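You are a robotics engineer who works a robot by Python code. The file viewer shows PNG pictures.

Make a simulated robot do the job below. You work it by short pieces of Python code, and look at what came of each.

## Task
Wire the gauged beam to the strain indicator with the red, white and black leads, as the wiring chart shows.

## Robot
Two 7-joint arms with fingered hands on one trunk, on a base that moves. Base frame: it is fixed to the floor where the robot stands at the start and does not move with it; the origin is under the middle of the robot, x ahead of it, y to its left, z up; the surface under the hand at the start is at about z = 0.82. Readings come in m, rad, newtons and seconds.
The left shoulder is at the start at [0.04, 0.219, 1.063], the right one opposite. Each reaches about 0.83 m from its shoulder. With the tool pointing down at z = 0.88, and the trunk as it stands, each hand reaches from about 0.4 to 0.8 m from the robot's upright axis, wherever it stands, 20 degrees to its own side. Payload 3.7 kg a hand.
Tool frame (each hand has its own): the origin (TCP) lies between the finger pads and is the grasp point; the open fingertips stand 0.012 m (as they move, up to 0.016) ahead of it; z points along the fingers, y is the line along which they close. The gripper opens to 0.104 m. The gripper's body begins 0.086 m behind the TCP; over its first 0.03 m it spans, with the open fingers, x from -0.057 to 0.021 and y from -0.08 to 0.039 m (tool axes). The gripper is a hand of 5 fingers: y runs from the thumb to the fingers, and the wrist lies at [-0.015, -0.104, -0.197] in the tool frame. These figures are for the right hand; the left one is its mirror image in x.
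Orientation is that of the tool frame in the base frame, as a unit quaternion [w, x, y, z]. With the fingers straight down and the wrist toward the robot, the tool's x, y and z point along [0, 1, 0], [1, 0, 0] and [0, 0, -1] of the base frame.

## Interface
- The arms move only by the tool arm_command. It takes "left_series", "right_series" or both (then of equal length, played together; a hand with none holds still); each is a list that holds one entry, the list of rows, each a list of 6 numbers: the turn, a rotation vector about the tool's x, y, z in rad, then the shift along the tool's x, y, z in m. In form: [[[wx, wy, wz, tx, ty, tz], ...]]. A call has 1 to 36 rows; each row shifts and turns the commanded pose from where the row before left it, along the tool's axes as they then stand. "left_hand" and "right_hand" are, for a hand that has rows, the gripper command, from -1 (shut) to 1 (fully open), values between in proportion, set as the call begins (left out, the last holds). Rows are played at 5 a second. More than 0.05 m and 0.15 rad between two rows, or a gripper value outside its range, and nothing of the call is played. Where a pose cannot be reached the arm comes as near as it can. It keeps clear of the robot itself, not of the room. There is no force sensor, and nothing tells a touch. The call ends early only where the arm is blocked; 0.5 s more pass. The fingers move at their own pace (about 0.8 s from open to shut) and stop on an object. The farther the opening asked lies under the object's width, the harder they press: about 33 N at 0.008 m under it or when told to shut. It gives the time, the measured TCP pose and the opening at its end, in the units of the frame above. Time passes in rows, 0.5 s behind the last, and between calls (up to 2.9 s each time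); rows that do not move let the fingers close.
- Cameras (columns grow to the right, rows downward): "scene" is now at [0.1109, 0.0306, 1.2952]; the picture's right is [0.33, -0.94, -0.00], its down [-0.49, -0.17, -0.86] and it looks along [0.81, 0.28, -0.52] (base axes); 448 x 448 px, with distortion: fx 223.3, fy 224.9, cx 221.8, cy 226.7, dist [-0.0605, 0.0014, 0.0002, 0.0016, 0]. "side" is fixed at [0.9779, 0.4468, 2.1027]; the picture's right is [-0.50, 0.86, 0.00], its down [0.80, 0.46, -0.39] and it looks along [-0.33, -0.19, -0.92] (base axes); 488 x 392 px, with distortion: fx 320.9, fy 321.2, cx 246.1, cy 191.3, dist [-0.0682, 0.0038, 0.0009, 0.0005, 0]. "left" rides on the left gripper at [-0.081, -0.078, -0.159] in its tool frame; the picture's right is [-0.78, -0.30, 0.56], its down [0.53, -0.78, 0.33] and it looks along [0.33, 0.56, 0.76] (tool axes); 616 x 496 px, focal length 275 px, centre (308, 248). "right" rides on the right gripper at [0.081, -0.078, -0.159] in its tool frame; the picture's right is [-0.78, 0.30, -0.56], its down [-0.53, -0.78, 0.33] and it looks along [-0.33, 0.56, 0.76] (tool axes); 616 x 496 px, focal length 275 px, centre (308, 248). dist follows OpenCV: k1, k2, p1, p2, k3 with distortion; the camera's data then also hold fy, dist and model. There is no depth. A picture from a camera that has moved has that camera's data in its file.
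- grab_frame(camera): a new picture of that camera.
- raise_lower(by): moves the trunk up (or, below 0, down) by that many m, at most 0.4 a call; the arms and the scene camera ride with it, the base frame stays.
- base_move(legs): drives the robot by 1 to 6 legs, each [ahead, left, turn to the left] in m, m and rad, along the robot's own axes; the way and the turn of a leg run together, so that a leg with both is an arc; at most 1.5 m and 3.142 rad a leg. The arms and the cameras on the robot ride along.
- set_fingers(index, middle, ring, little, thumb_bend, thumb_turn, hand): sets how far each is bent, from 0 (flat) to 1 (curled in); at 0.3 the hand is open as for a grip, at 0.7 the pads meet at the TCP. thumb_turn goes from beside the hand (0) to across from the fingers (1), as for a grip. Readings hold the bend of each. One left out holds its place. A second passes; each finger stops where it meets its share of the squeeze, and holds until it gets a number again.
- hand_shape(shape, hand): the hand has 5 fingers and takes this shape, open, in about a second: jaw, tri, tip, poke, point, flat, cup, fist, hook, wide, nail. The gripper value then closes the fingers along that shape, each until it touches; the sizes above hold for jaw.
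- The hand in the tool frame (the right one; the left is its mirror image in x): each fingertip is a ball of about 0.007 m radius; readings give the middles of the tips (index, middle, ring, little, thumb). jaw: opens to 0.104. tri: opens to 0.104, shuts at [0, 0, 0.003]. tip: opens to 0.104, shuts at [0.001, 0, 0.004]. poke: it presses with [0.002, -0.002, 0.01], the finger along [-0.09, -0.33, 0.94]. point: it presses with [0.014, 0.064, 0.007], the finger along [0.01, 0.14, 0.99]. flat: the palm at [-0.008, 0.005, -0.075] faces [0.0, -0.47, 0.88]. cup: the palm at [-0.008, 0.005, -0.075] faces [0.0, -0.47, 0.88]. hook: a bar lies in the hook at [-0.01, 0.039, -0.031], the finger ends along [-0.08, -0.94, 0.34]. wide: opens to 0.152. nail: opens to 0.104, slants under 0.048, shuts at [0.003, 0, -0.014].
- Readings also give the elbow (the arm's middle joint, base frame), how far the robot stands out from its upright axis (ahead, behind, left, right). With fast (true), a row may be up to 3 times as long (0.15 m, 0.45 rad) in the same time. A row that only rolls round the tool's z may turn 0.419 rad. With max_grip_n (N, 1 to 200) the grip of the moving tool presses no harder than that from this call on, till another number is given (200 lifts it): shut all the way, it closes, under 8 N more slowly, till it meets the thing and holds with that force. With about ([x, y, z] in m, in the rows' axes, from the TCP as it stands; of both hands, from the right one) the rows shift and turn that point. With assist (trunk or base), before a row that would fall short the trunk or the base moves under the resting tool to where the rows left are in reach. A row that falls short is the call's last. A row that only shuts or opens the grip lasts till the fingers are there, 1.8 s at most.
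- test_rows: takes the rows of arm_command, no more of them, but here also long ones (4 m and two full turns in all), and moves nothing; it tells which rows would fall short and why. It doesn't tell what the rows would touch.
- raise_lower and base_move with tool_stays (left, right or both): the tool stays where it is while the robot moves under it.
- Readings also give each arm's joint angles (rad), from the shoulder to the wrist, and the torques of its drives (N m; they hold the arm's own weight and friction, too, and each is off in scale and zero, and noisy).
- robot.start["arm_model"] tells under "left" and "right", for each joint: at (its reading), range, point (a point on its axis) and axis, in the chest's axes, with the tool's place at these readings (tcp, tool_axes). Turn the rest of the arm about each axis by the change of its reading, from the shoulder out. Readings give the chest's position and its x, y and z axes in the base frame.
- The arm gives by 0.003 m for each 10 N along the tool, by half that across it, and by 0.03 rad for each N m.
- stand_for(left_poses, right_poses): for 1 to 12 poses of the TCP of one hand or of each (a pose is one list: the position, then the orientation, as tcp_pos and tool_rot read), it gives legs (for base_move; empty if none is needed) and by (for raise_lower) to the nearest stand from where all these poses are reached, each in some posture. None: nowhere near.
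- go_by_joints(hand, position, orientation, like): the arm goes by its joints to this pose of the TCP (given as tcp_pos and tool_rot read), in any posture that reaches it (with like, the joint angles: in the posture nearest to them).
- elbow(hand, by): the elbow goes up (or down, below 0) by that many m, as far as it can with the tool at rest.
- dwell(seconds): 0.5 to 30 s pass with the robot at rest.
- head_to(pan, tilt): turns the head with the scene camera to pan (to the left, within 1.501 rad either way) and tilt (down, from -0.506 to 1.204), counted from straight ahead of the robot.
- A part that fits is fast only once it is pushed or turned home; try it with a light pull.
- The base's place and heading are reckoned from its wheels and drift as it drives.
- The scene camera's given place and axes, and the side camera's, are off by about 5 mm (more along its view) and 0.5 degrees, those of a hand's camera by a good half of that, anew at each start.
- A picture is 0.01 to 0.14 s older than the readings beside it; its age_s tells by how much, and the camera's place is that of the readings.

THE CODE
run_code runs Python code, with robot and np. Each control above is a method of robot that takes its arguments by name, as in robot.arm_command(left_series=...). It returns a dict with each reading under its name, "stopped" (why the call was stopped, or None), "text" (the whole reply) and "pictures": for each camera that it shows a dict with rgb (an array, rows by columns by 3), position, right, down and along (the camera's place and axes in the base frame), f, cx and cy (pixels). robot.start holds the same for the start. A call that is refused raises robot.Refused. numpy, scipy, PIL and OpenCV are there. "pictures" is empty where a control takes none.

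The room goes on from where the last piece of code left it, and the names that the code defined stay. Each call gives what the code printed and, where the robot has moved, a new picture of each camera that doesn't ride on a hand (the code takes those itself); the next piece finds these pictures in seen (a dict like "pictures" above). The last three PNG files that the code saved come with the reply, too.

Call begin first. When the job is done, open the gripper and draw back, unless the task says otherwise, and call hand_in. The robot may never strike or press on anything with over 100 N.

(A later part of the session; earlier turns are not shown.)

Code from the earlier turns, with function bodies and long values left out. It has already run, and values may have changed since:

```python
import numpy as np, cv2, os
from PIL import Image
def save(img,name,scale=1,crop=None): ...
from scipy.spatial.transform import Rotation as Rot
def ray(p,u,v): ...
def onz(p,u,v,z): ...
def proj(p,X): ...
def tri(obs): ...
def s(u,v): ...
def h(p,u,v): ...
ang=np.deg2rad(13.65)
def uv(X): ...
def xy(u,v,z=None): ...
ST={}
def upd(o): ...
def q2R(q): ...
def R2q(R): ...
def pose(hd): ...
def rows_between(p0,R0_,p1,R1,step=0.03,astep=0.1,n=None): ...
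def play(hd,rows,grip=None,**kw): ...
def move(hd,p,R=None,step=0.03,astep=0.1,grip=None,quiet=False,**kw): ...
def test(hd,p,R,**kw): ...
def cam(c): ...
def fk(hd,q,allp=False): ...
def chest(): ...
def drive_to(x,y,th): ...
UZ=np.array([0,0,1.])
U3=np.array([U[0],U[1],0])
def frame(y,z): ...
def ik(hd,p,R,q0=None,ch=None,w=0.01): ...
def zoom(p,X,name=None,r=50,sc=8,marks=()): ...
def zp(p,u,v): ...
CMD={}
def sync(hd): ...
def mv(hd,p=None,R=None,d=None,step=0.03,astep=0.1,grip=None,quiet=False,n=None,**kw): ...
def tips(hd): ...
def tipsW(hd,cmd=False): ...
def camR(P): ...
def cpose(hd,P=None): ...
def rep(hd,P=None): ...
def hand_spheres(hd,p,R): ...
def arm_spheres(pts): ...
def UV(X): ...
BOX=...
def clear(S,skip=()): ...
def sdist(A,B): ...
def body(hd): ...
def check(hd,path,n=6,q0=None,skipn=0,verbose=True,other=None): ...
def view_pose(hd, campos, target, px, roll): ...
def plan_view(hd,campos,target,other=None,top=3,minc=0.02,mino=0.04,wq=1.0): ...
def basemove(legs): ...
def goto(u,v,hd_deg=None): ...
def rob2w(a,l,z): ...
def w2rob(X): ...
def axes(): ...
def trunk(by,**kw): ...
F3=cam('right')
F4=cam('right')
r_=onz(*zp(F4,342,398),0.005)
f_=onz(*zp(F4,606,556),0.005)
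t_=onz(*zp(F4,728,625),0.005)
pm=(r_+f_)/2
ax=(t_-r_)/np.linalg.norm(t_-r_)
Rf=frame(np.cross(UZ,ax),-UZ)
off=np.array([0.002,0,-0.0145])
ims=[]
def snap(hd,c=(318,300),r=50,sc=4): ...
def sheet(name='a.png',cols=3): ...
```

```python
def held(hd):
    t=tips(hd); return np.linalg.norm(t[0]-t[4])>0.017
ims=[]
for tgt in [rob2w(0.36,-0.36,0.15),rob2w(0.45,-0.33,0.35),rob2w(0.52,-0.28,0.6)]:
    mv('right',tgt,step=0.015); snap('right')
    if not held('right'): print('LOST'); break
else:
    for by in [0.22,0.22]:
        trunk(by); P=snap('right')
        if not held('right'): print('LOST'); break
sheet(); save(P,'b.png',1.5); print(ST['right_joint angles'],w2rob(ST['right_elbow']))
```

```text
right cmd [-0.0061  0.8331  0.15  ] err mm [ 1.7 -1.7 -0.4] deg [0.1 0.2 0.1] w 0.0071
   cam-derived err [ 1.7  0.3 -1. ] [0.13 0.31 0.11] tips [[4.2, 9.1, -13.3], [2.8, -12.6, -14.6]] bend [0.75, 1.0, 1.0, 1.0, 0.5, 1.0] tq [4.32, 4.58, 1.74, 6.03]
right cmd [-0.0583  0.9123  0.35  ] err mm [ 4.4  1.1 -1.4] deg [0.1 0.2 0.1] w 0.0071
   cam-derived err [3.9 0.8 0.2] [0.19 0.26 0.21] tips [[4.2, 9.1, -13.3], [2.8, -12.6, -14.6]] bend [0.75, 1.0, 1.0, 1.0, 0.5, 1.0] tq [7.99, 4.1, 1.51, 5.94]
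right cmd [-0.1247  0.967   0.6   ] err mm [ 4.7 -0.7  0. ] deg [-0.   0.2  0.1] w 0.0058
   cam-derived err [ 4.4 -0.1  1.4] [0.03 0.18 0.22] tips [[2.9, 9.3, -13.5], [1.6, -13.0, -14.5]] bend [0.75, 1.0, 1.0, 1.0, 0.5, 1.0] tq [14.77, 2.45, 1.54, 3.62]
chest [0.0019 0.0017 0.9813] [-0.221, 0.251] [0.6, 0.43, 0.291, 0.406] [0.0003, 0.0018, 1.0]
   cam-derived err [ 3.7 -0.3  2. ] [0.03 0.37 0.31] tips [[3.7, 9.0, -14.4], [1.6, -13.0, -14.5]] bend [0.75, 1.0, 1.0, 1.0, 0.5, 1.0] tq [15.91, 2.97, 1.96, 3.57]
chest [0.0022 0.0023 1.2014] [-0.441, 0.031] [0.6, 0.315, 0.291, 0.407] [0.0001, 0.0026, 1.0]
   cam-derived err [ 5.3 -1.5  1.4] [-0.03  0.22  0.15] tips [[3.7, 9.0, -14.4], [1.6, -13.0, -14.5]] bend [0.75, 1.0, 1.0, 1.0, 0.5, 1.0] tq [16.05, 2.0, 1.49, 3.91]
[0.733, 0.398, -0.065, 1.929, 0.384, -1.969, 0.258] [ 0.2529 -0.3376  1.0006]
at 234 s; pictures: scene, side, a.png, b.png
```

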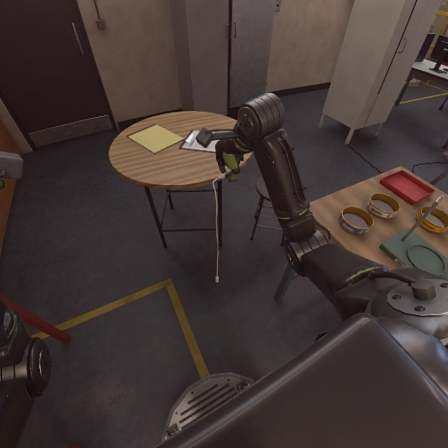

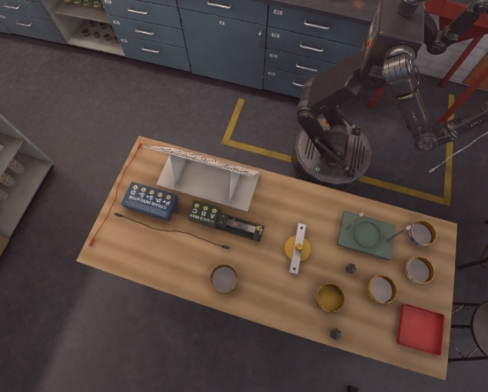

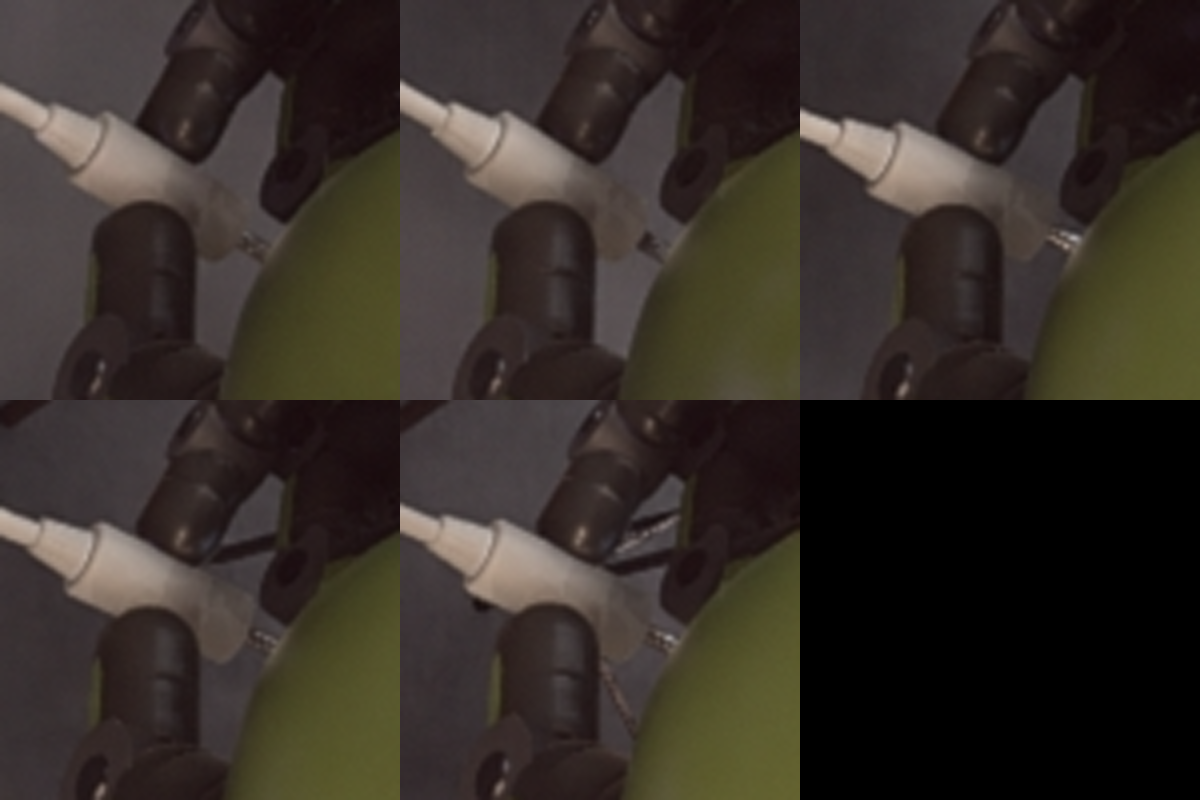

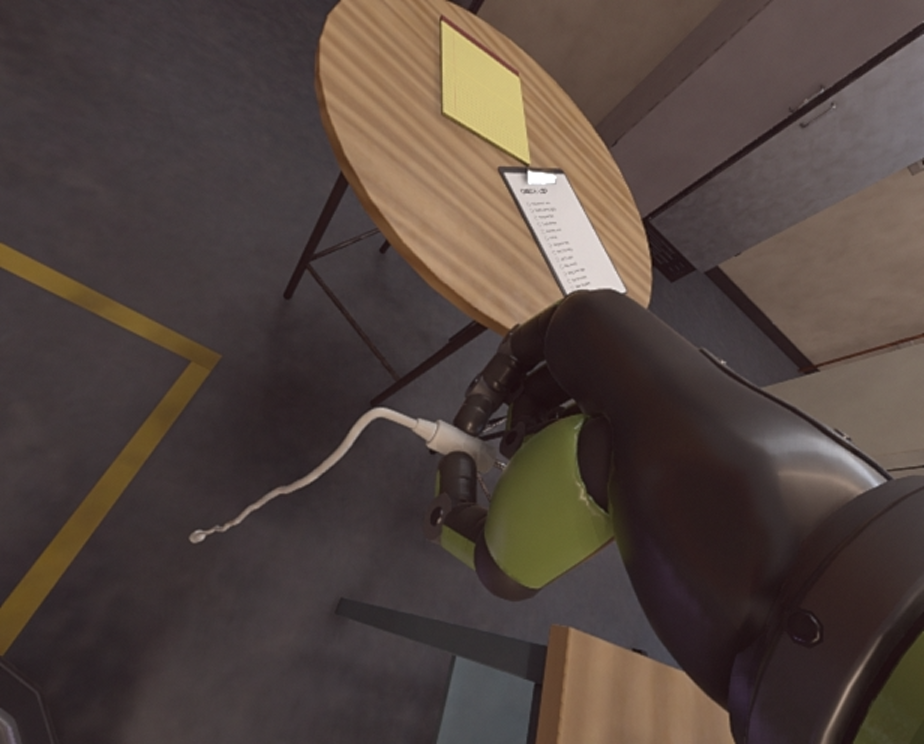

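```python
F,Lf=axes()
def yawR(d): return Rot.from_rotvec(UZ*np.deg2rad(d)).as_matrix()
Rt35=frame(F+0.6*UZ,0.6*F-UZ)
path=[(rob2w(0.54,-0.30,1.2),Rt35),(rob2w(0.5,-0.40,1.37),yawR(-20)@Rt35),(rob2w(0.25,-0.56,1.37),yawR(-45)@Rt35),(rob2w(-0.02,-0.63,1.37),yawR(-75)@Rt35),(rob2w(-0.10,-0.68,1.37),yawR(-85)@Rt35)]
for p,R in path: print(uv(p))
res=check('right',path)
p0,R0_=CMD['right']; rows=[]
for p,R in path: rows+=rows_between(p0,R0_,p,R,n=6); p0,R0_=p,R
print(robot.test_rows(right_series=[rows])['text'])
```

```text
[-0.2955  1.5116  1.2   ]
[-0.1946  1.4739  1.37  ]
[-0.0289  1.2276  1.37  ]
[0.0473 0.9593 1.37  ]
[0.0991 0.8805 1.37  ]
  leg: clear (0.2159, 'rod2', 21) other 0.211 ikerr 0.0000 margin 0.44 q [ 1.55  1.24 -1.13  2.08  0.87 -1.13  0.91]
  leg: clear (0.2379, 'rod2', 21) other 0.234 ikerr 0.0000 margin 0.45 q [ 2.14  1.14 -1.28  1.77  1.03 -1.56  0.78]
  leg: clear (0.2222, 'rod1', 21) other 0.318 ikerr 0.0000 margin 0.02 q [ 1.18  2.08 -0.22  2.    1.33 -1.54  0.74]
  leg: clear (0.2434, 'ch4', 21) other 0.318 ikerr 0.0000 margin 0.17 q [ 1.62  2.37 -0.31  1.91  1.15 -1.84  0.41]
  leg: clear (0.2383, 'ch4', 21) other 0.318 ikerr 0.0000 margin 0.16 q [ 1.67  2.33 -0.29  1.72  0.89 -1.84  0.2 ]
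every row is in reach
right fingertips at the last pose, as now bent (base frame): [[0.426, 0.473, 1.388], [0.4, 0.451, 1.419], [0.401, 0.433, 1.424], [0.402, 0.42, 1.428], [0.409, 0.464, 1.378]]
at 237 s; pictures: scene, side
```

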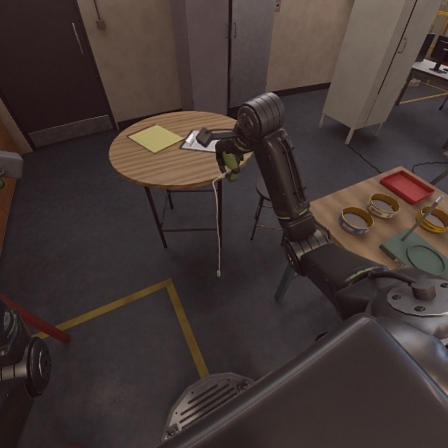

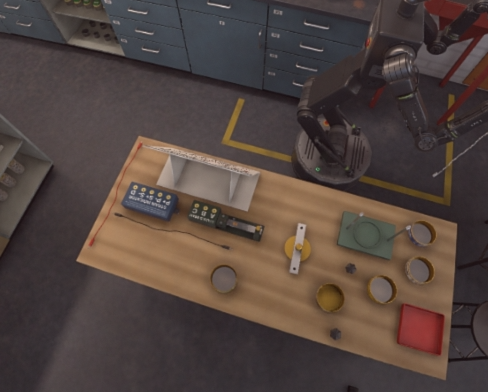

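```python
ims=[]
for p,R in path:
    o=mv('right',p,R,step=0.014,astep=0.05); P=snap('right'); print('   ',ST['right_joint angles'],uv(ST['right_elbow']))
    if not held('right') or o.get('stopped'): print('LOST/stop'); break
sheet(); save(P,'b.png',1.5)
```

```text
right cmd [-0.1105  0.9915  1.2   ] err mm [ 4.1 -2.   3.1] deg [-0.1  0.2  0.2] w 0.0062
   cam-derived err [ 3.3 -2.6  3.7] [0.03 0.21 0.45] tips [[3.7, 9.0, -14.4], [1.6, -13.0, -14.5]] bend [0.75, 1.0, 1.0, 1.0, 0.5, 1.0] tq [15.97, 1.96, 0.41, 3.07]
    [0.888, 0.449, 0.072, 2.091, 0.466, -1.768, 0.164] [-0.2314  1.2432  1.0396]
right cmd [-0.0036  0.9786  1.37  ] err mm [ 4.1 -1.6  2.3] deg [-0.1 -0.2  0.1] w 0.0062
   cam-derived err [ 4.4 -0.9  3.5] [-0.02  0.06  0.35] tips [[3.7, 9.0, -14.4], [1.6, -13.0, -14.5]] bend [0.75, 1.0, 1.0, 1.0, 0.5, 1.0] tq [15.04, 0.37, 0.77, 0.82]
    [1.471, 0.658, -0.133, 1.791, 0.394, -2.018, 0.251] [-0.182   1.266   1.2019]
right cmd [0.2155 0.7784 1.37  ] err mm [ 4.5 -0.9  3.5] deg [-0.2  0.1  0.3] w 0.0062
   cam-derived err [ 5.8 -1.5  3.4] [-0.25 -0.08  0.42] tips [[3.7, 9.0, -14.4], [2.2, -11.7, -15.3]] bend [0.75, 1.0, 1.0, 1.0, 0.5, 1.0] tq [0.3, -0.55, 1.99, -0.76]
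    [1.625, 1.653, -0.33, 1.995, 1.03, -1.979, 0.536] [-0.0509  0.9945  1.2277]
right cmd [0.3529 0.5357 1.37  ] err mm [ 3.3 -0.9  1.5] deg [-0.   0.2 -0. ] w 0.0066
   cam-derived err [ 3.7 -1.4  1.4] [0.16 0.12 0.15] tips [[3.7, 9.0, -14.4], [3.2, -13.7, -15.5]] bend [0.75, 0.97, 0.99, 1.0, 0.5, 1.0] tq [-11.5, 0.04, 1.8, -0.62]
    [1.585, 2.436, -0.342, 1.89, 1.204, -1.77, 0.431] [-0.1555  0.7775  1.2203]
right cmd [0.4219 0.4713 1.37  ] err mm [ 6.  -1.3  3.1] deg [ 0.1 -0.1  0.2] w 0.0066
   cam-derived err [ 6.5 -2.   3. ] [ 0.15 -0.14  0.25] tips [[3.7, 9.0, -14.4], [3.2, -13.7, -15.5]] bend [0.75, 0.97, 0.99, 1.0, 0.5, 1.0] tq [-11.86, -0.57, 1.23, 1.23]
    [1.648, 2.407, -0.344, 1.707, 0.97, -1.759, 0.243] [-0.147   0.7798  1.2065]
at 260 s; pictures: scene, side, a.png, b.png
```

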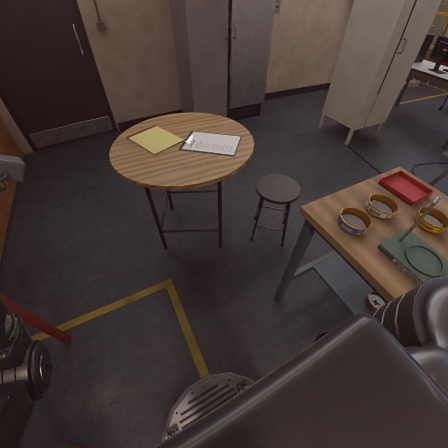

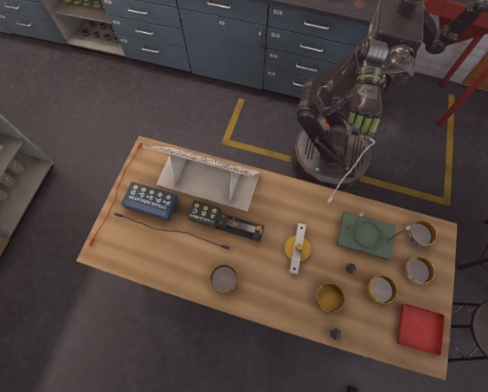

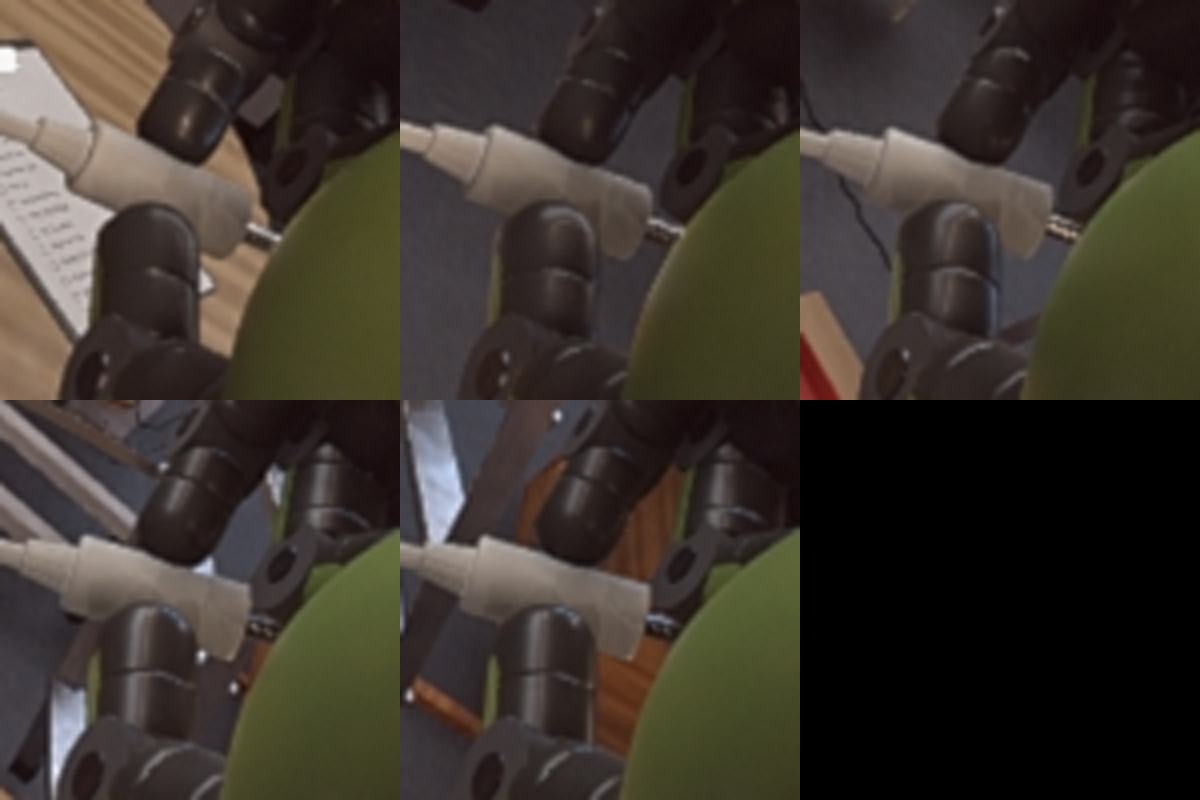

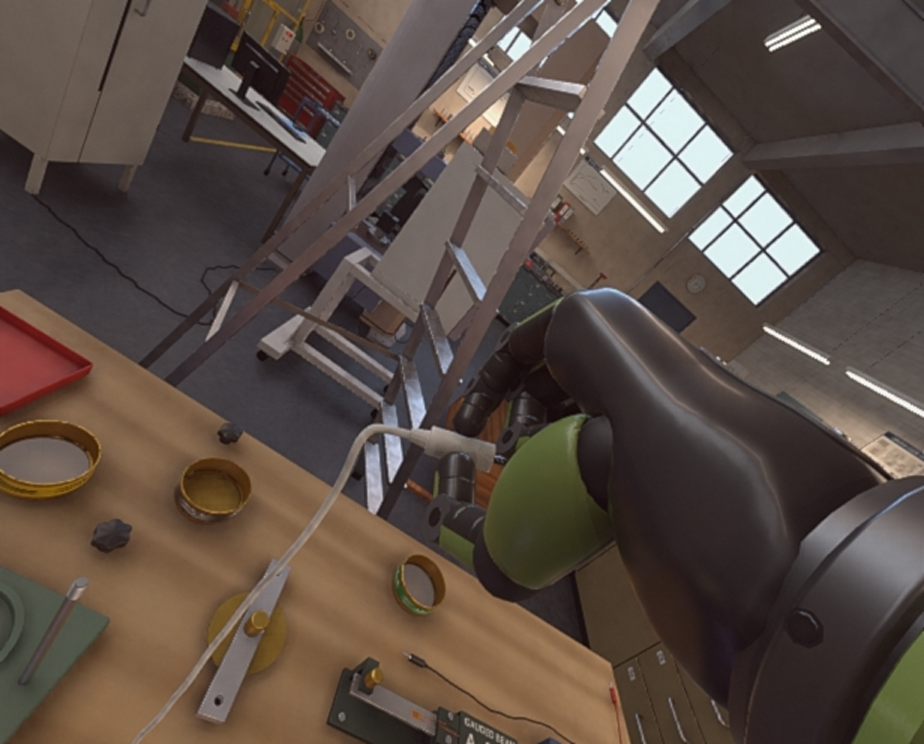

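```python
Rn=frame(U3+0.6*UZ,0.6*U3-UZ)
path=[(xy(0.11,0.87,1.31),Rn),(xy(0.12,0.78,1.2),Rn),(xy(0.2,0.76,1.08),Rn),(xy(0.27,0.76,1.0),Rn)]
res=check('right',path)
ims=[]
if min(r[0][0] for r in res)>0.03:
  for p,R in path:
    o=mv('right',p,R,step=0.014,astep=0.05); P=snap('right'); print('   ',ST['right_joint angles'],uv(ST['right_elbow']))
    if not held('right') or o.get('stopped'): print('LOST/stop'); break
  sheet(); save(P,'b.png',1.5); save(cam('side'),'c.png',4,(200,140,400,320))
```

```text
leg: clear (0.2284, 'ch4', 21) other 0.318 ikerr 0.0000 margin 0.15 q [ 1.97  2.33 -0.52  1.89  0.7  -1.85  0.2 ]
  leg: clear (0.1786, 'ch4', 5) other 0.318 ikerr 0.0000 margin 0.16 q [ 2.49  2.34 -0.54  1.87  0.5  -1.8  -0.33]
  leg: clear (0.0953, 'ch4', 5) other 0.318 ikerr 0.0000 margin 0.18 q [ 2.76  2.39 -0.67  1.59  0.44 -1.41 -0.6 ]
  leg: clear (0.083, 'ch4', 13) other 0.318 ikerr 0.0000 margin 0.17 q [ 2.75  2.39 -0.73  1.22  0.49 -1.06 -0.71]
right cmd [0.4349 0.4637 1.31  ] err mm [ 8.2 -0.8  1.3] deg [-0.1 -0.   0.2] w 0.0055
   cam-derived err [ 6.8 -1.1  1.7] [-0.19  0.01  0.35] tips [[3.9, 9.2, -13.0], [3.2, -13.7, -15.5]] bend [0.75, 0.97, 0.99, 1.0, 0.5, 1.0] tq [-12.93, -3.1, 1.98, 1.51]
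    [1.89, 2.402, -0.536, 1.85, 0.784, -1.77, 0.257] [-0.1428  0.7884  1.1495]
right cmd [0.4658 0.3786 1.2   ] err mm [ 5.4 -1.8  1.4] deg [0.3 0.  0.2] w 0.0055
   cam-derived err [ 5.9 -1.5  0.7] [0.18 0.09 0.29] tips [[3.9, 9.2, -13.0], [3.2, -13.7, -15.5]] bend [0.75, 0.97, 0.99, 1.0, 0.5, 1.0] tq [-12.95, -6.17, 0.51, 3.67]
    [2.407, 2.395, -0.545, 1.827, 0.583, -1.74, -0.262] [-0.1443  0.8526  1.0477]
right cmd [0.5483 0.378  1.08  ] err mm [4.9 0.7 1.8] deg [0.3 0.  0.2] w 0.0055
   cam-derived err [4.6 0.8 0.6] [0.23 0.03 0.3 ] tips [[3.9, 9.2, -13.0], [3.2, -13.7, -15.5]] bend [0.75, 0.97, 0.99, 1.0, 0.5, 1.0] tq [-12.02, -9.35, -0.83, 4.94]
    [2.7, 2.41, -0.681, 1.557, 0.478, -1.382, -0.555] [-0.1442  0.9038  1.0058]
right cmd [0.6163 0.3946 1.    ] err mm [5.5 1.2 2.7] deg [0.1 0.1 0.1] w 0.0055
   cam-derived err [6.2 0.7 1.5] [0.16 0.03 0.39] tips [[3.9, 9.2, -13.0], [3.2, -13.7, -15.5]] bend [0.75, 0.97, 0.99, 1.0, 0.5, 1.0] tq [-10.39, -9.71, -0.84, 7.21]
    [2.712, 2.372, -0.719, 1.182, 0.501, -1.049, -0.702] [-0.1364  0.9084  1.01  ]
at 273 s; pictures: scene, side, a.png, b.png, c.png
```

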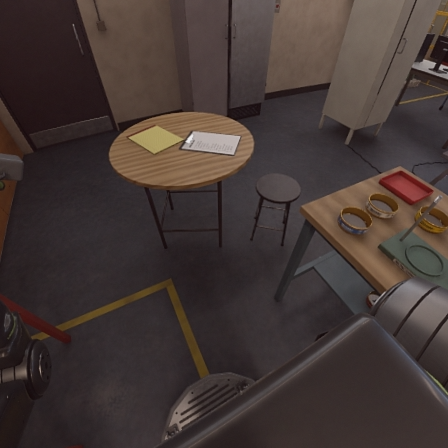

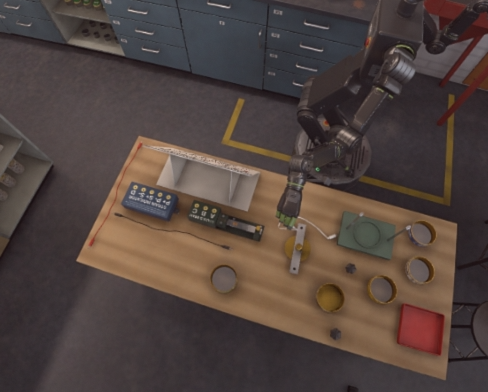

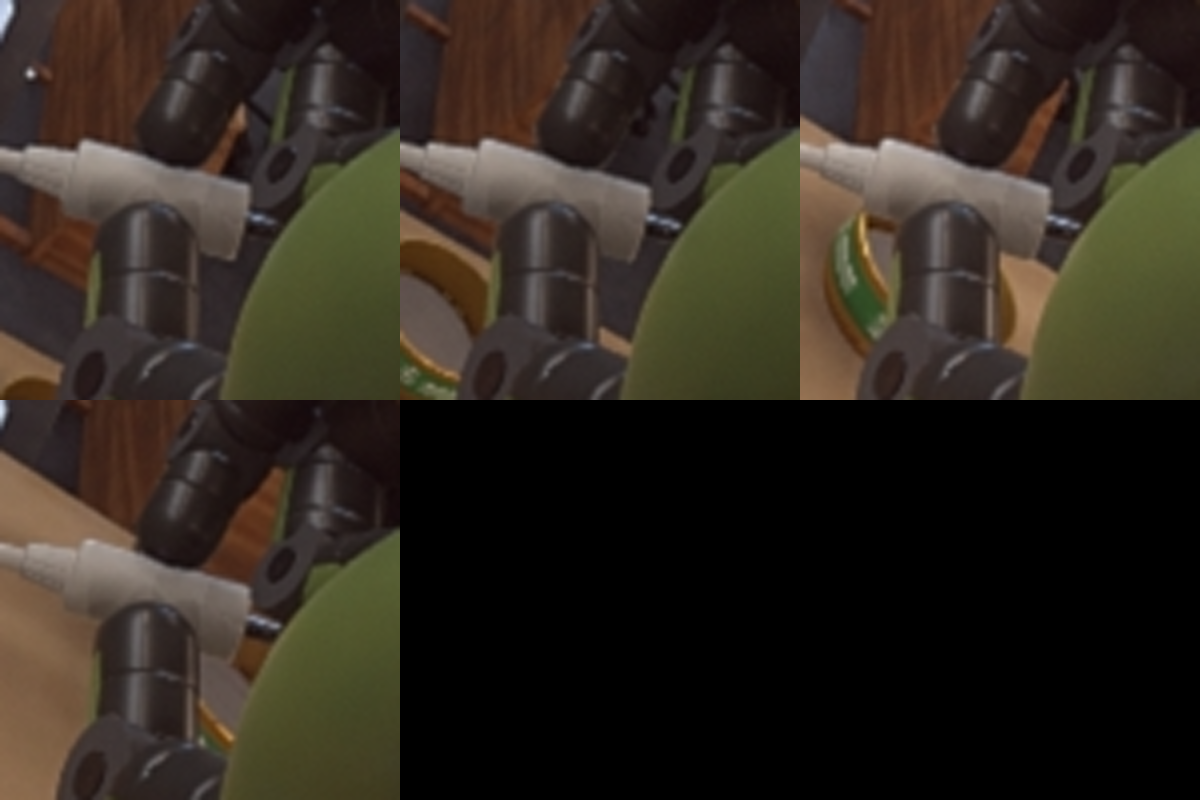

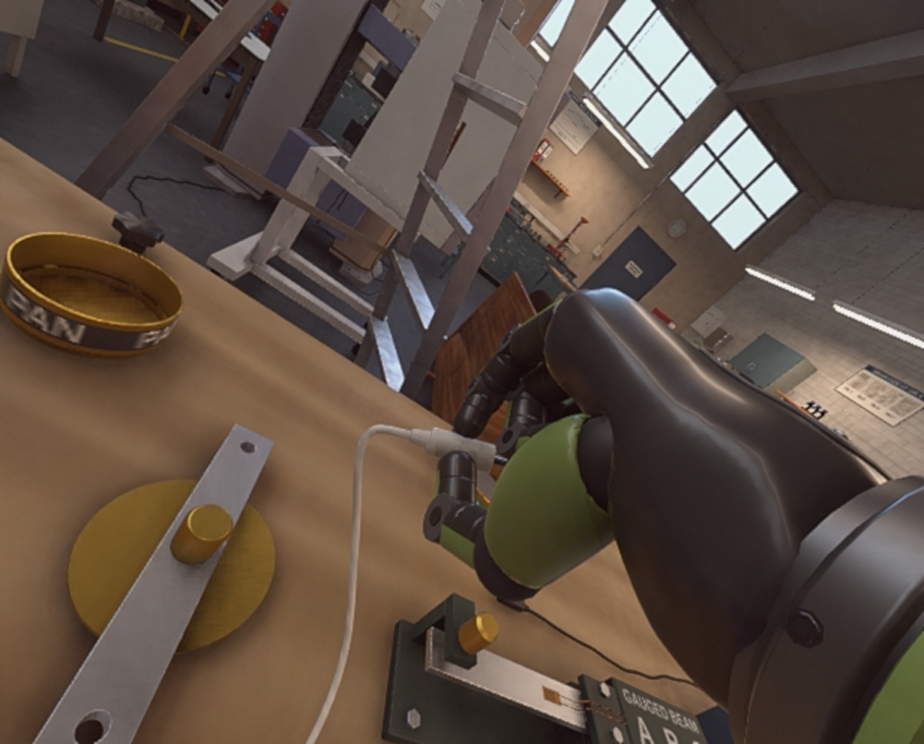

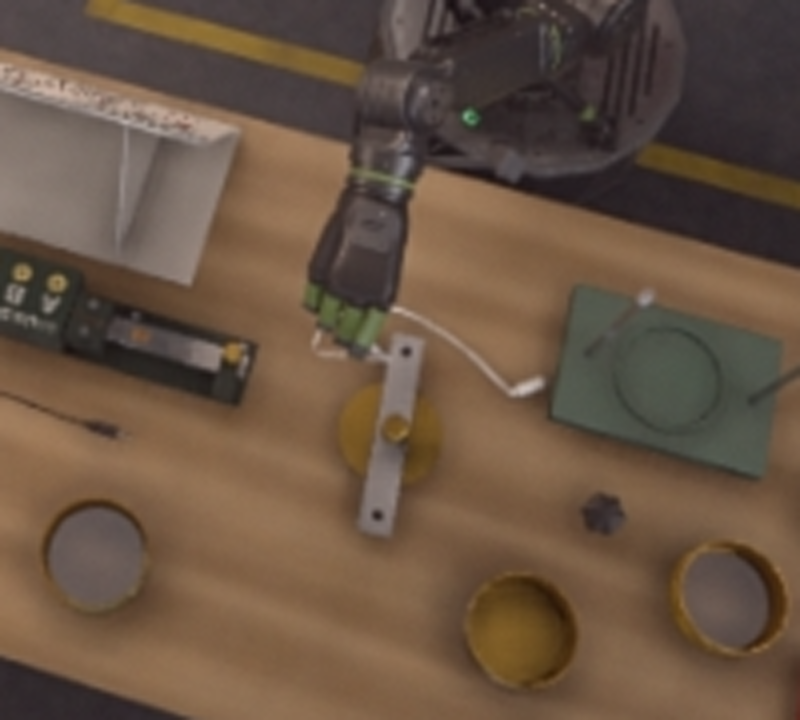

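```python
def basestay(legs,hd):
    o=upd(robot.base_move(legs=legs,tool_stays=hd)); b1=np.array(ST['robot x, y, heading'])
    for k in CMD: sync(k)
    print('base uv',uv(b1[:2]),'heading vs table %.1f'%np.rad2deg((b1[2]-ang+np.pi)%(2*np.pi)-np.pi),'stands',ST['stands out'],'tcp',uv(ST[hd+'_tcp_pos']) if hd!='both' else ''); return o
ims=[]
basestay([[0,0,-0.8]],'right'); snap('right'); print(ST['right_joint angles'],uv(ST['right_elbow']))
basestay([[0,0,-0.79]],'right'); snap('right'); print(ST['right_joint angles'],uv(ST['right_elbow']))
upd(robot.head_to(pan=-0.2,tilt=0.8))
sheet()
```

```text
base uv [-0.586   0.9655] heading vs table 52.2 stands [0.6, 0.314, 0.29, 0.84] tcp [0.2762 0.7542 1.0021]
   cam-derived err [-2.3  1.6 -0.3] [-0.01 -0.03  0.16] tips [[3.9, 9.2, -13.0], [3.2, -13.7, -15.5]] bend [0.75, 0.97, 0.99, 1.0, 0.5, 1.0] tq [4.45, -11.85, 3.31, 5.19]
[2.967, 2.217, -2.297, 1.403, 0.457, -0.799, 0.323] [-0.1923  0.6891  1.0251]
base uv [-0.5888  0.9662] heading vs table 48.2 stands [0.6, 0.314, 0.29, 0.815] tcp [0.2744 0.7533 1.0031]
   cam-derived err [ 0.6  0.9 -0.3] [0.02 0.01 0.25] tips [[3.9, 9.2, -13.0], [3.2, -13.7, -15.5]] bend [0.75, 0.97, 0.99, 1.0, 0.5, 1.0] tq [5.24, -11.43, 4.45, 4.76]
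[2.969, 2.096, -2.519, 1.384, 0.447, -0.738, 0.538] [-0.1952  0.655   1.0537]
at 284 s; pictures: scene, side, a.png
```

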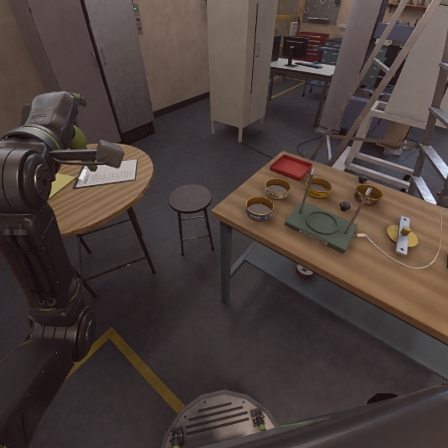

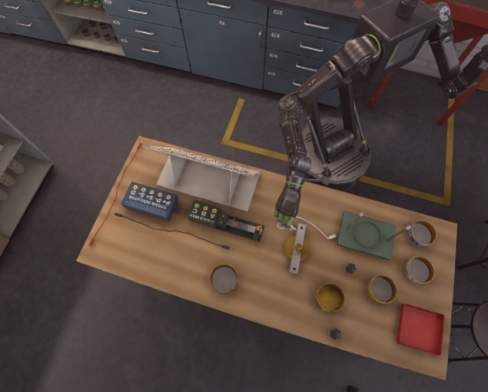

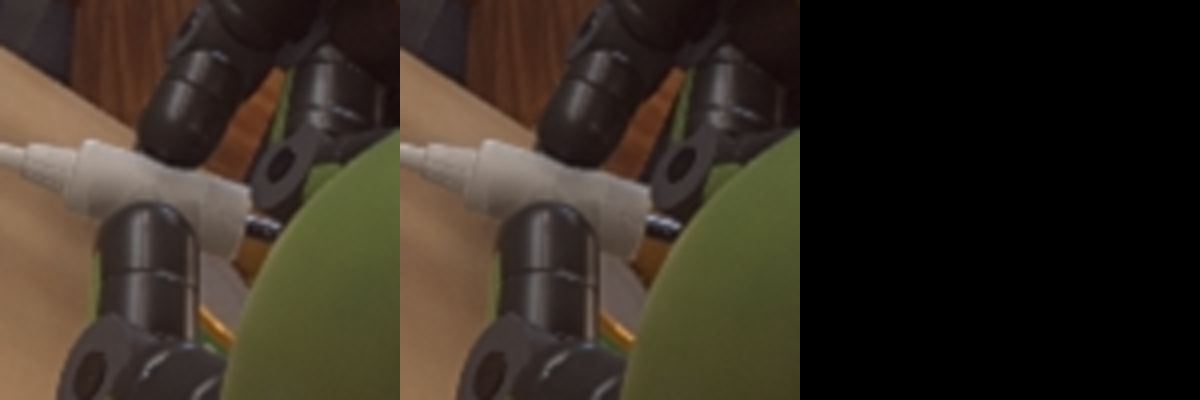

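```python
Rn2=frame(U3+0.35*UZ,0.35*U3-UZ)
path=[(xy(0.27,0.76,0.92),Rn2),(xy(0.27,0.765,0.835),Rn2)]
res=check('right',path); print(test('right',*path[-1]))
ims=[]
o=mv('right',*path[0],step=0.014,astep=0.05); P=snap('right'); print('   ',ST['right_joint angles'],uv(ST['right_elbow']))
save(P,'b.png',1.5)
```

```text
leg: clear (0.0538, 'beam2', 1) other 0.318 ikerr 0.0278 margin 0.01 q [ 2.96  2.15 -2.56  1.3   0.6  -0.73  0.4 ]
  leg: clear (-0.0005, 'table', 1) other 0.318 ikerr 0.0531 margin 0.01 q [ 2.96  2.31 -2.56  1.23  0.57 -0.54  0.3 ]
every row is in reach
right fingertips at the last pose, as now bent (base frame): [[0.618, 0.404, 0.85], [0.596, 0.386, 0.884], [0.595, 0.368, 0.89], [0.595, 0.357, 0.895], [0.597, 0.398, 0.844]]
right cmd [0.6163 0.3946 0.92  ] err mm [-0.  -1.3  1.3] deg [-0.   0.3 -0.1] w 0.0053
   cam-derived err [-0.1  0.8  0. ] [-0.02  0.27  0.06] tips [[4.1, 7.5, -14.0], [3.2, -13.7, -15.5]] bend [0.75, 0.99, 1.0, 1.0, 0.5, 1.0] tq [5.93, 7.95, 4.08, -1.21]
    [0.97, 1.571, -1.44, 1.201, 0.672, -0.408, 1.295] [-0.1486  0.65    1.1944]
at 291 s; pictures: scene, side, b.png
```

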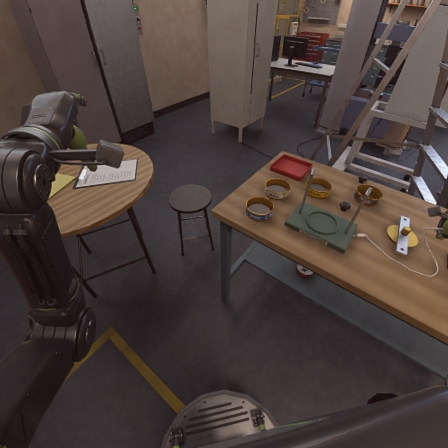

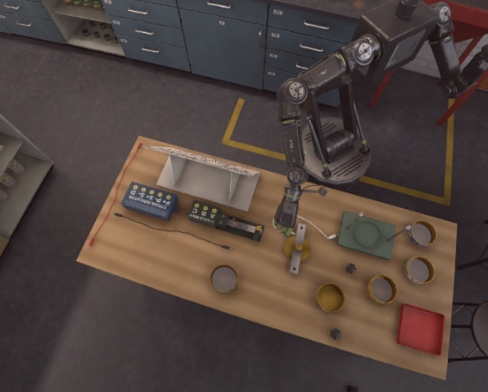

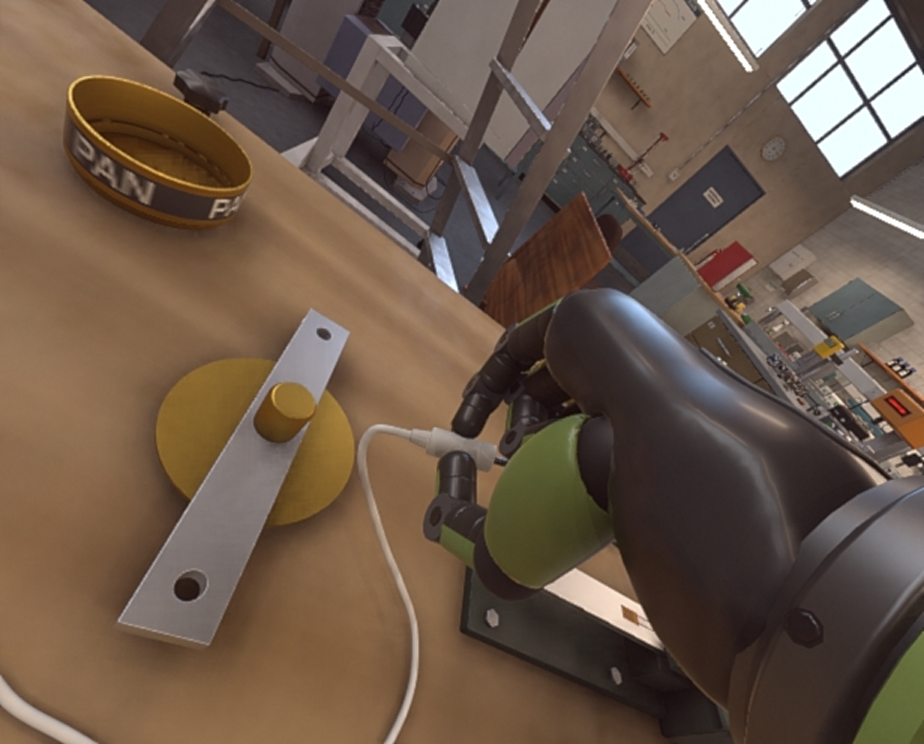

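```python
mv('right',d=[0,0,0.03],step=0.01)
ims=[]
basestay([[0,0,-0.42]],'right'); snap('right'); print(ST['right_joint angles'],uv(ST['right_elbow']))
hdg=(ST['robot x, y, heading'][2]-ang)
basestay([[0,0,float(-hdg)]],'right'); snap('right'); print(ST['right_joint angles'],uv(ST['right_elbow']),clear(body('right')),clear(body('left')))
sheet()
```

```text
right cmd [0.6163 0.3946 0.95  ] err mm [ 1.3 -1.5  0.6] deg [ 0.1  0.2 -0. ] w 0.0053
base uv [-0.5852  0.9677] heading vs table 23.9 stands [0.737, 0.31, 0.291, 0.594] tcp [0.2678 0.752  0.9501]
   cam-derived err [-0.3  1.   0.1] [ 0.08 -0.    0.09] tips [[4.1, 7.5, -14.0], [3.2, -13.7, -15.5]] bend [0.75, 0.99, 1.0, 1.0, 0.5, 1.0] tq [18.36, 3.38, 3.27, 1.6]
[1.234, 0.874, -1.269, 0.848, 0.803, -0.588, 0.723] [-0.1774  0.6509  1.1396]
base uv [-0.5876  0.964 ] heading vs table 14.1 stands [0.818, 0.31, 0.292, 0.474] tcp [0.2683 0.7498 0.9497]
   cam-derived err [-0.   0.3  1.9] [0.07 0.06 0.12] tips [[3.7, 7.7, -12.4], [3.2, -13.7, -15.5]] bend [0.75, 0.99, 1.0, 1.0, 0.5, 1.0] tq [22.42, 1.94, 2.21, 1.89]
[1.319, 0.48, -1.227, 0.436, 0.941, -0.513, 0.405] [-0.1865  0.7067  1.1444] (0.0604, 'beam2', 1) (0.3058, 'rod2', 1)
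at 300 s; pictures: scene, side, a.png
```

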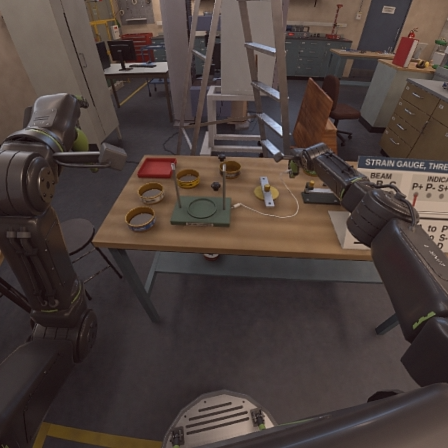

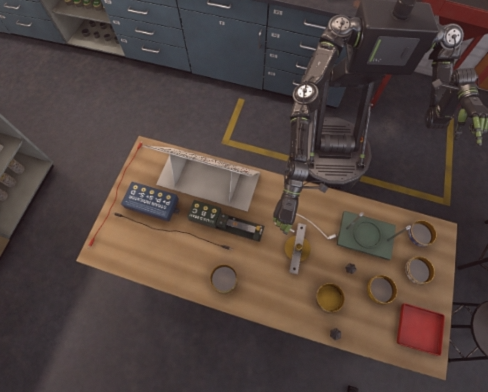

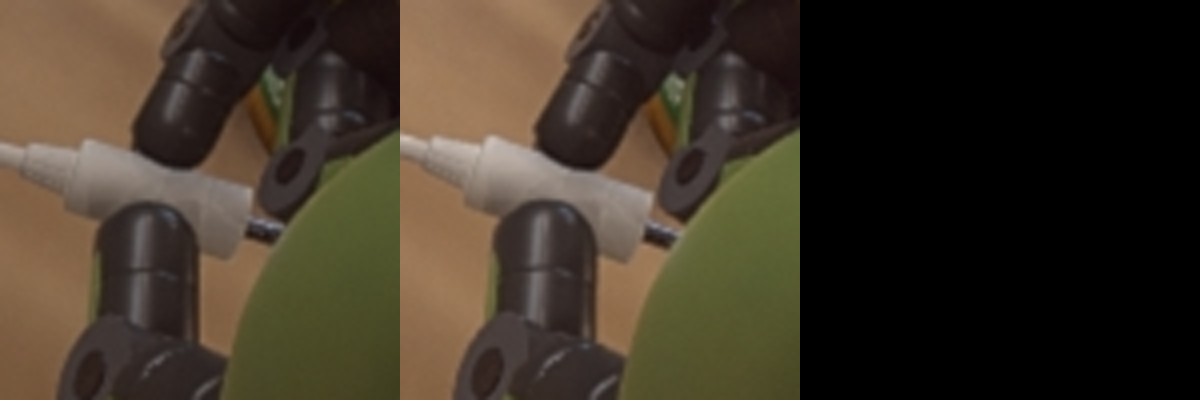

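```python
ims=[]
def leg_to(u,v):
    x0,y0,t0=ST['robot x, y, heading']; d=xy(u,v)-[x0,y0]
    return [float(d@[np.cos(t0),np.sin(t0)]),float(d@[-np.sin(t0),np.cos(t0)]),0]
basestay([leg_to(-0.42,1.0)],'right')
hdg=(ST['robot x, y, heading'][2]-ang)
basestay([[0,0,float(-hdg)]],'right'); snap('right'); print(ST['right_joint angles'],uv(ST['right_elbow']),clear(body('right')),clear(body('left')))
basestay([leg_to(-0.28,1.0)],'right'); P=snap('right'); print(ST['right_joint angles'],uv(ST['right_elbow']),clear(body('right')),clear(body('left')))
sheet(); save(cam('side'),'c.png',4,(200,140,400,320))
```

```text
base uv [-0.4181  1.0024] heading vs table 14.3 stands [0.645, 0.31, 0.291, 0.57] tcp [0.2643 0.7503 0.9507]
base uv [-0.4211  0.9998] heading vs table -0.5 stands [0.727, 0.309, 0.292, 0.491] tcp [0.2655 0.7463 0.949 ]
   cam-derived err [-1.5 -0.3  0.6] [-0.06 -0.09  0.09] tips [[3.7, 7.7, -12.4], [2.0, -13.3, -13.5]] bend [0.75, 0.99, 1.0, 1.0, 0.5, 1.0] tq [19.71, 1.7, 4.64, 2.11]
[1.152, 0.726, -1.237, 1.401, 0.527, -0.829, 0.937] [-0.154   0.5837  1.1125] (0.0515, 'ch4', 26) (0.1699, 'table', 21)
base uv [-0.283   1.0046] heading vs table -0.7 stands [0.6, 0.308, 0.292, 0.558] tcp [0.2594 0.7448 0.9502]
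   cam-derived err [-0.3  2.5 -0.3] [-0.02 -0.05  0.11] tips [[3.7, 7.7, -12.4], [2.9, -13.3, -14.7]] bend [0.75, 0.99, 1.0, 1.0, 0.5, 1.0] tq [12.86, 3.54, 4.99, 2.44]
[0.962, 1.045, -1.196, 2.026, 0.349, -1.044, 1.204] [-0.0989  0.5144  1.1175] (0.0265, 'ch4', 26) (0.0758, 'rod2', 21)
at 313 s; pictures: scene, side, a.png, c.png
```

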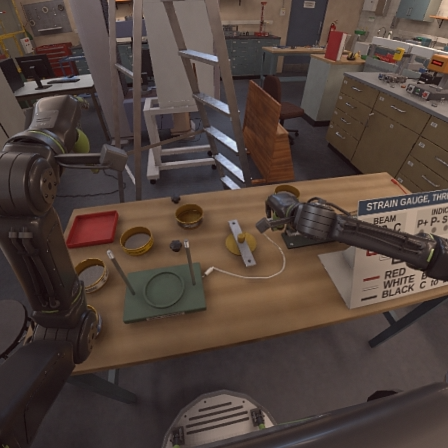

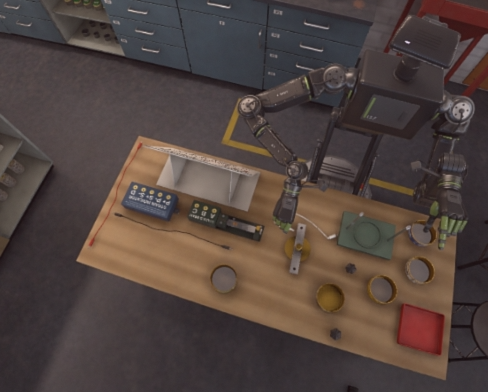

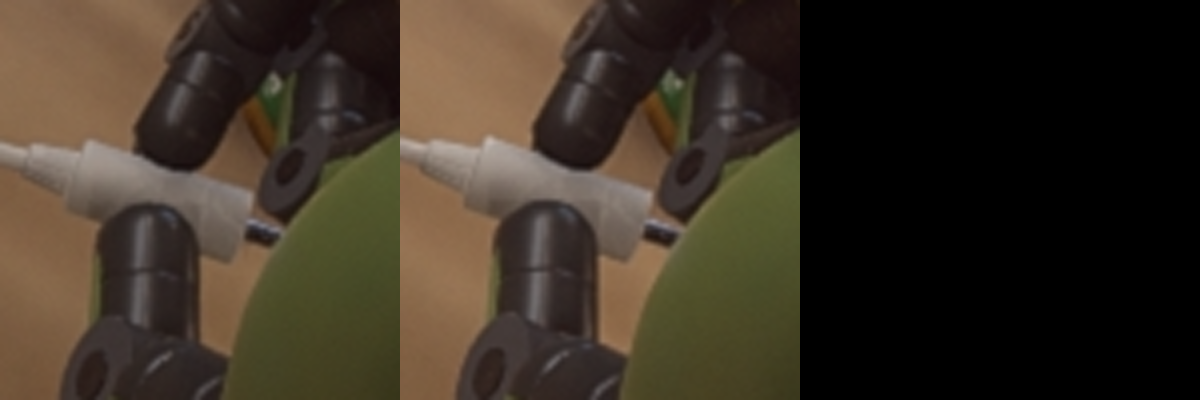

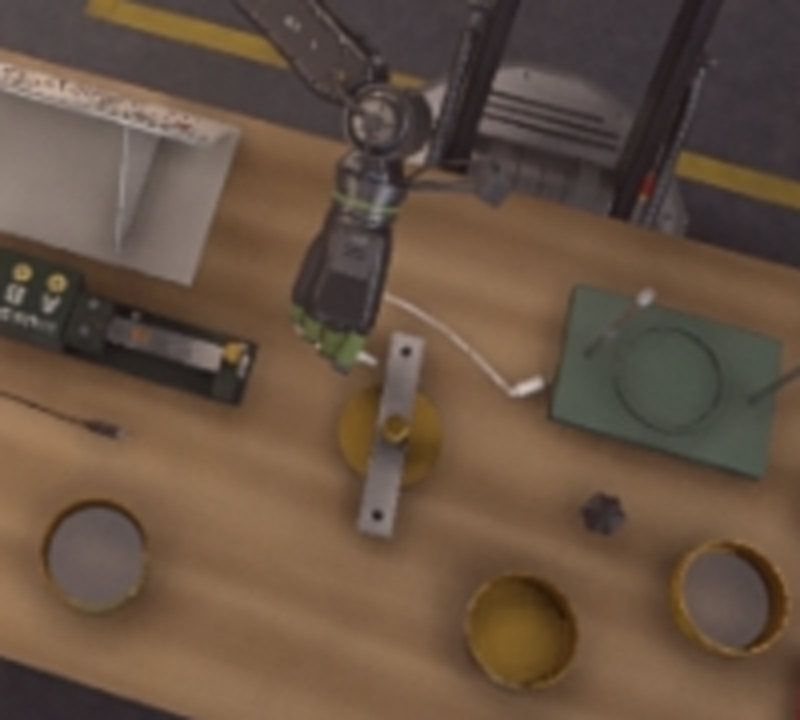

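```python
basestay([leg_to(-0.29,1.15)],'right'); print(ST['right_joint angles'],uv(ST['right_elbow']),clear(body('right')),clear(body('left')))
def overlay(P,name,sc=2,boxes=None):
    img=cv2.resize(P['rgb'],None,fx=sc,fy=sc,interpolation=cv2.INTER_CUBIC).copy()
    def line(a,b,col):
        pp=[]
        for t in np.linspace(0,1,12):
            X=xy(*(np.array(a)*(1-t)+np.array(b)*t))
            if (X-P['position'])@P['along']>0.35*np.linalg.norm(X-P['position']): pp.append((proj(P,X)+.5)*sc-.5)
        if len(pp)>1: cv2.polylines(img,[np.array(pp).round().astype(np.int32)],False,col,1)
    for k,(lo,hi) in BOX.items():
        if k.startswith('ch') and k!='ch1': continue
        z=hi[2] if k!='ch1' else 0.822
        c=[(lo[0],lo[1],z),(hi[0],lo[1],z),(hi[0],hi[1],z),(lo[0],hi[1],z)]
        for i in range(4): line(c[i],c[(i+1)%4],(0,255,255))
    line((0.149,0.191,1.093),(0.149,0.604,1.093),(255,0,255))
    Image.fromarray(img).save(name)
upd(robot.head_to(pan=-0.35,tilt=0.8))
H1=cam('scene'); overlay(H1,'a.png',3); R1=cam('right'); overlay(R1,'b.png',2)
```

```text
base uv [-0.2861  1.1457] heading vs table -0.4 stands [0.6, 0.309, 0.291, 0.591] tcp [0.2588 0.7418 0.9506]
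[0.937, 1.318, -1.171, 1.81, 0.623, -0.609, 0.942] [-0.1724  0.6193  1.1568] (0.0557, 'beam2', 1) (0.131, 'table', 21)
at 321 s; pictures: scene, side, a.png, b.png
```

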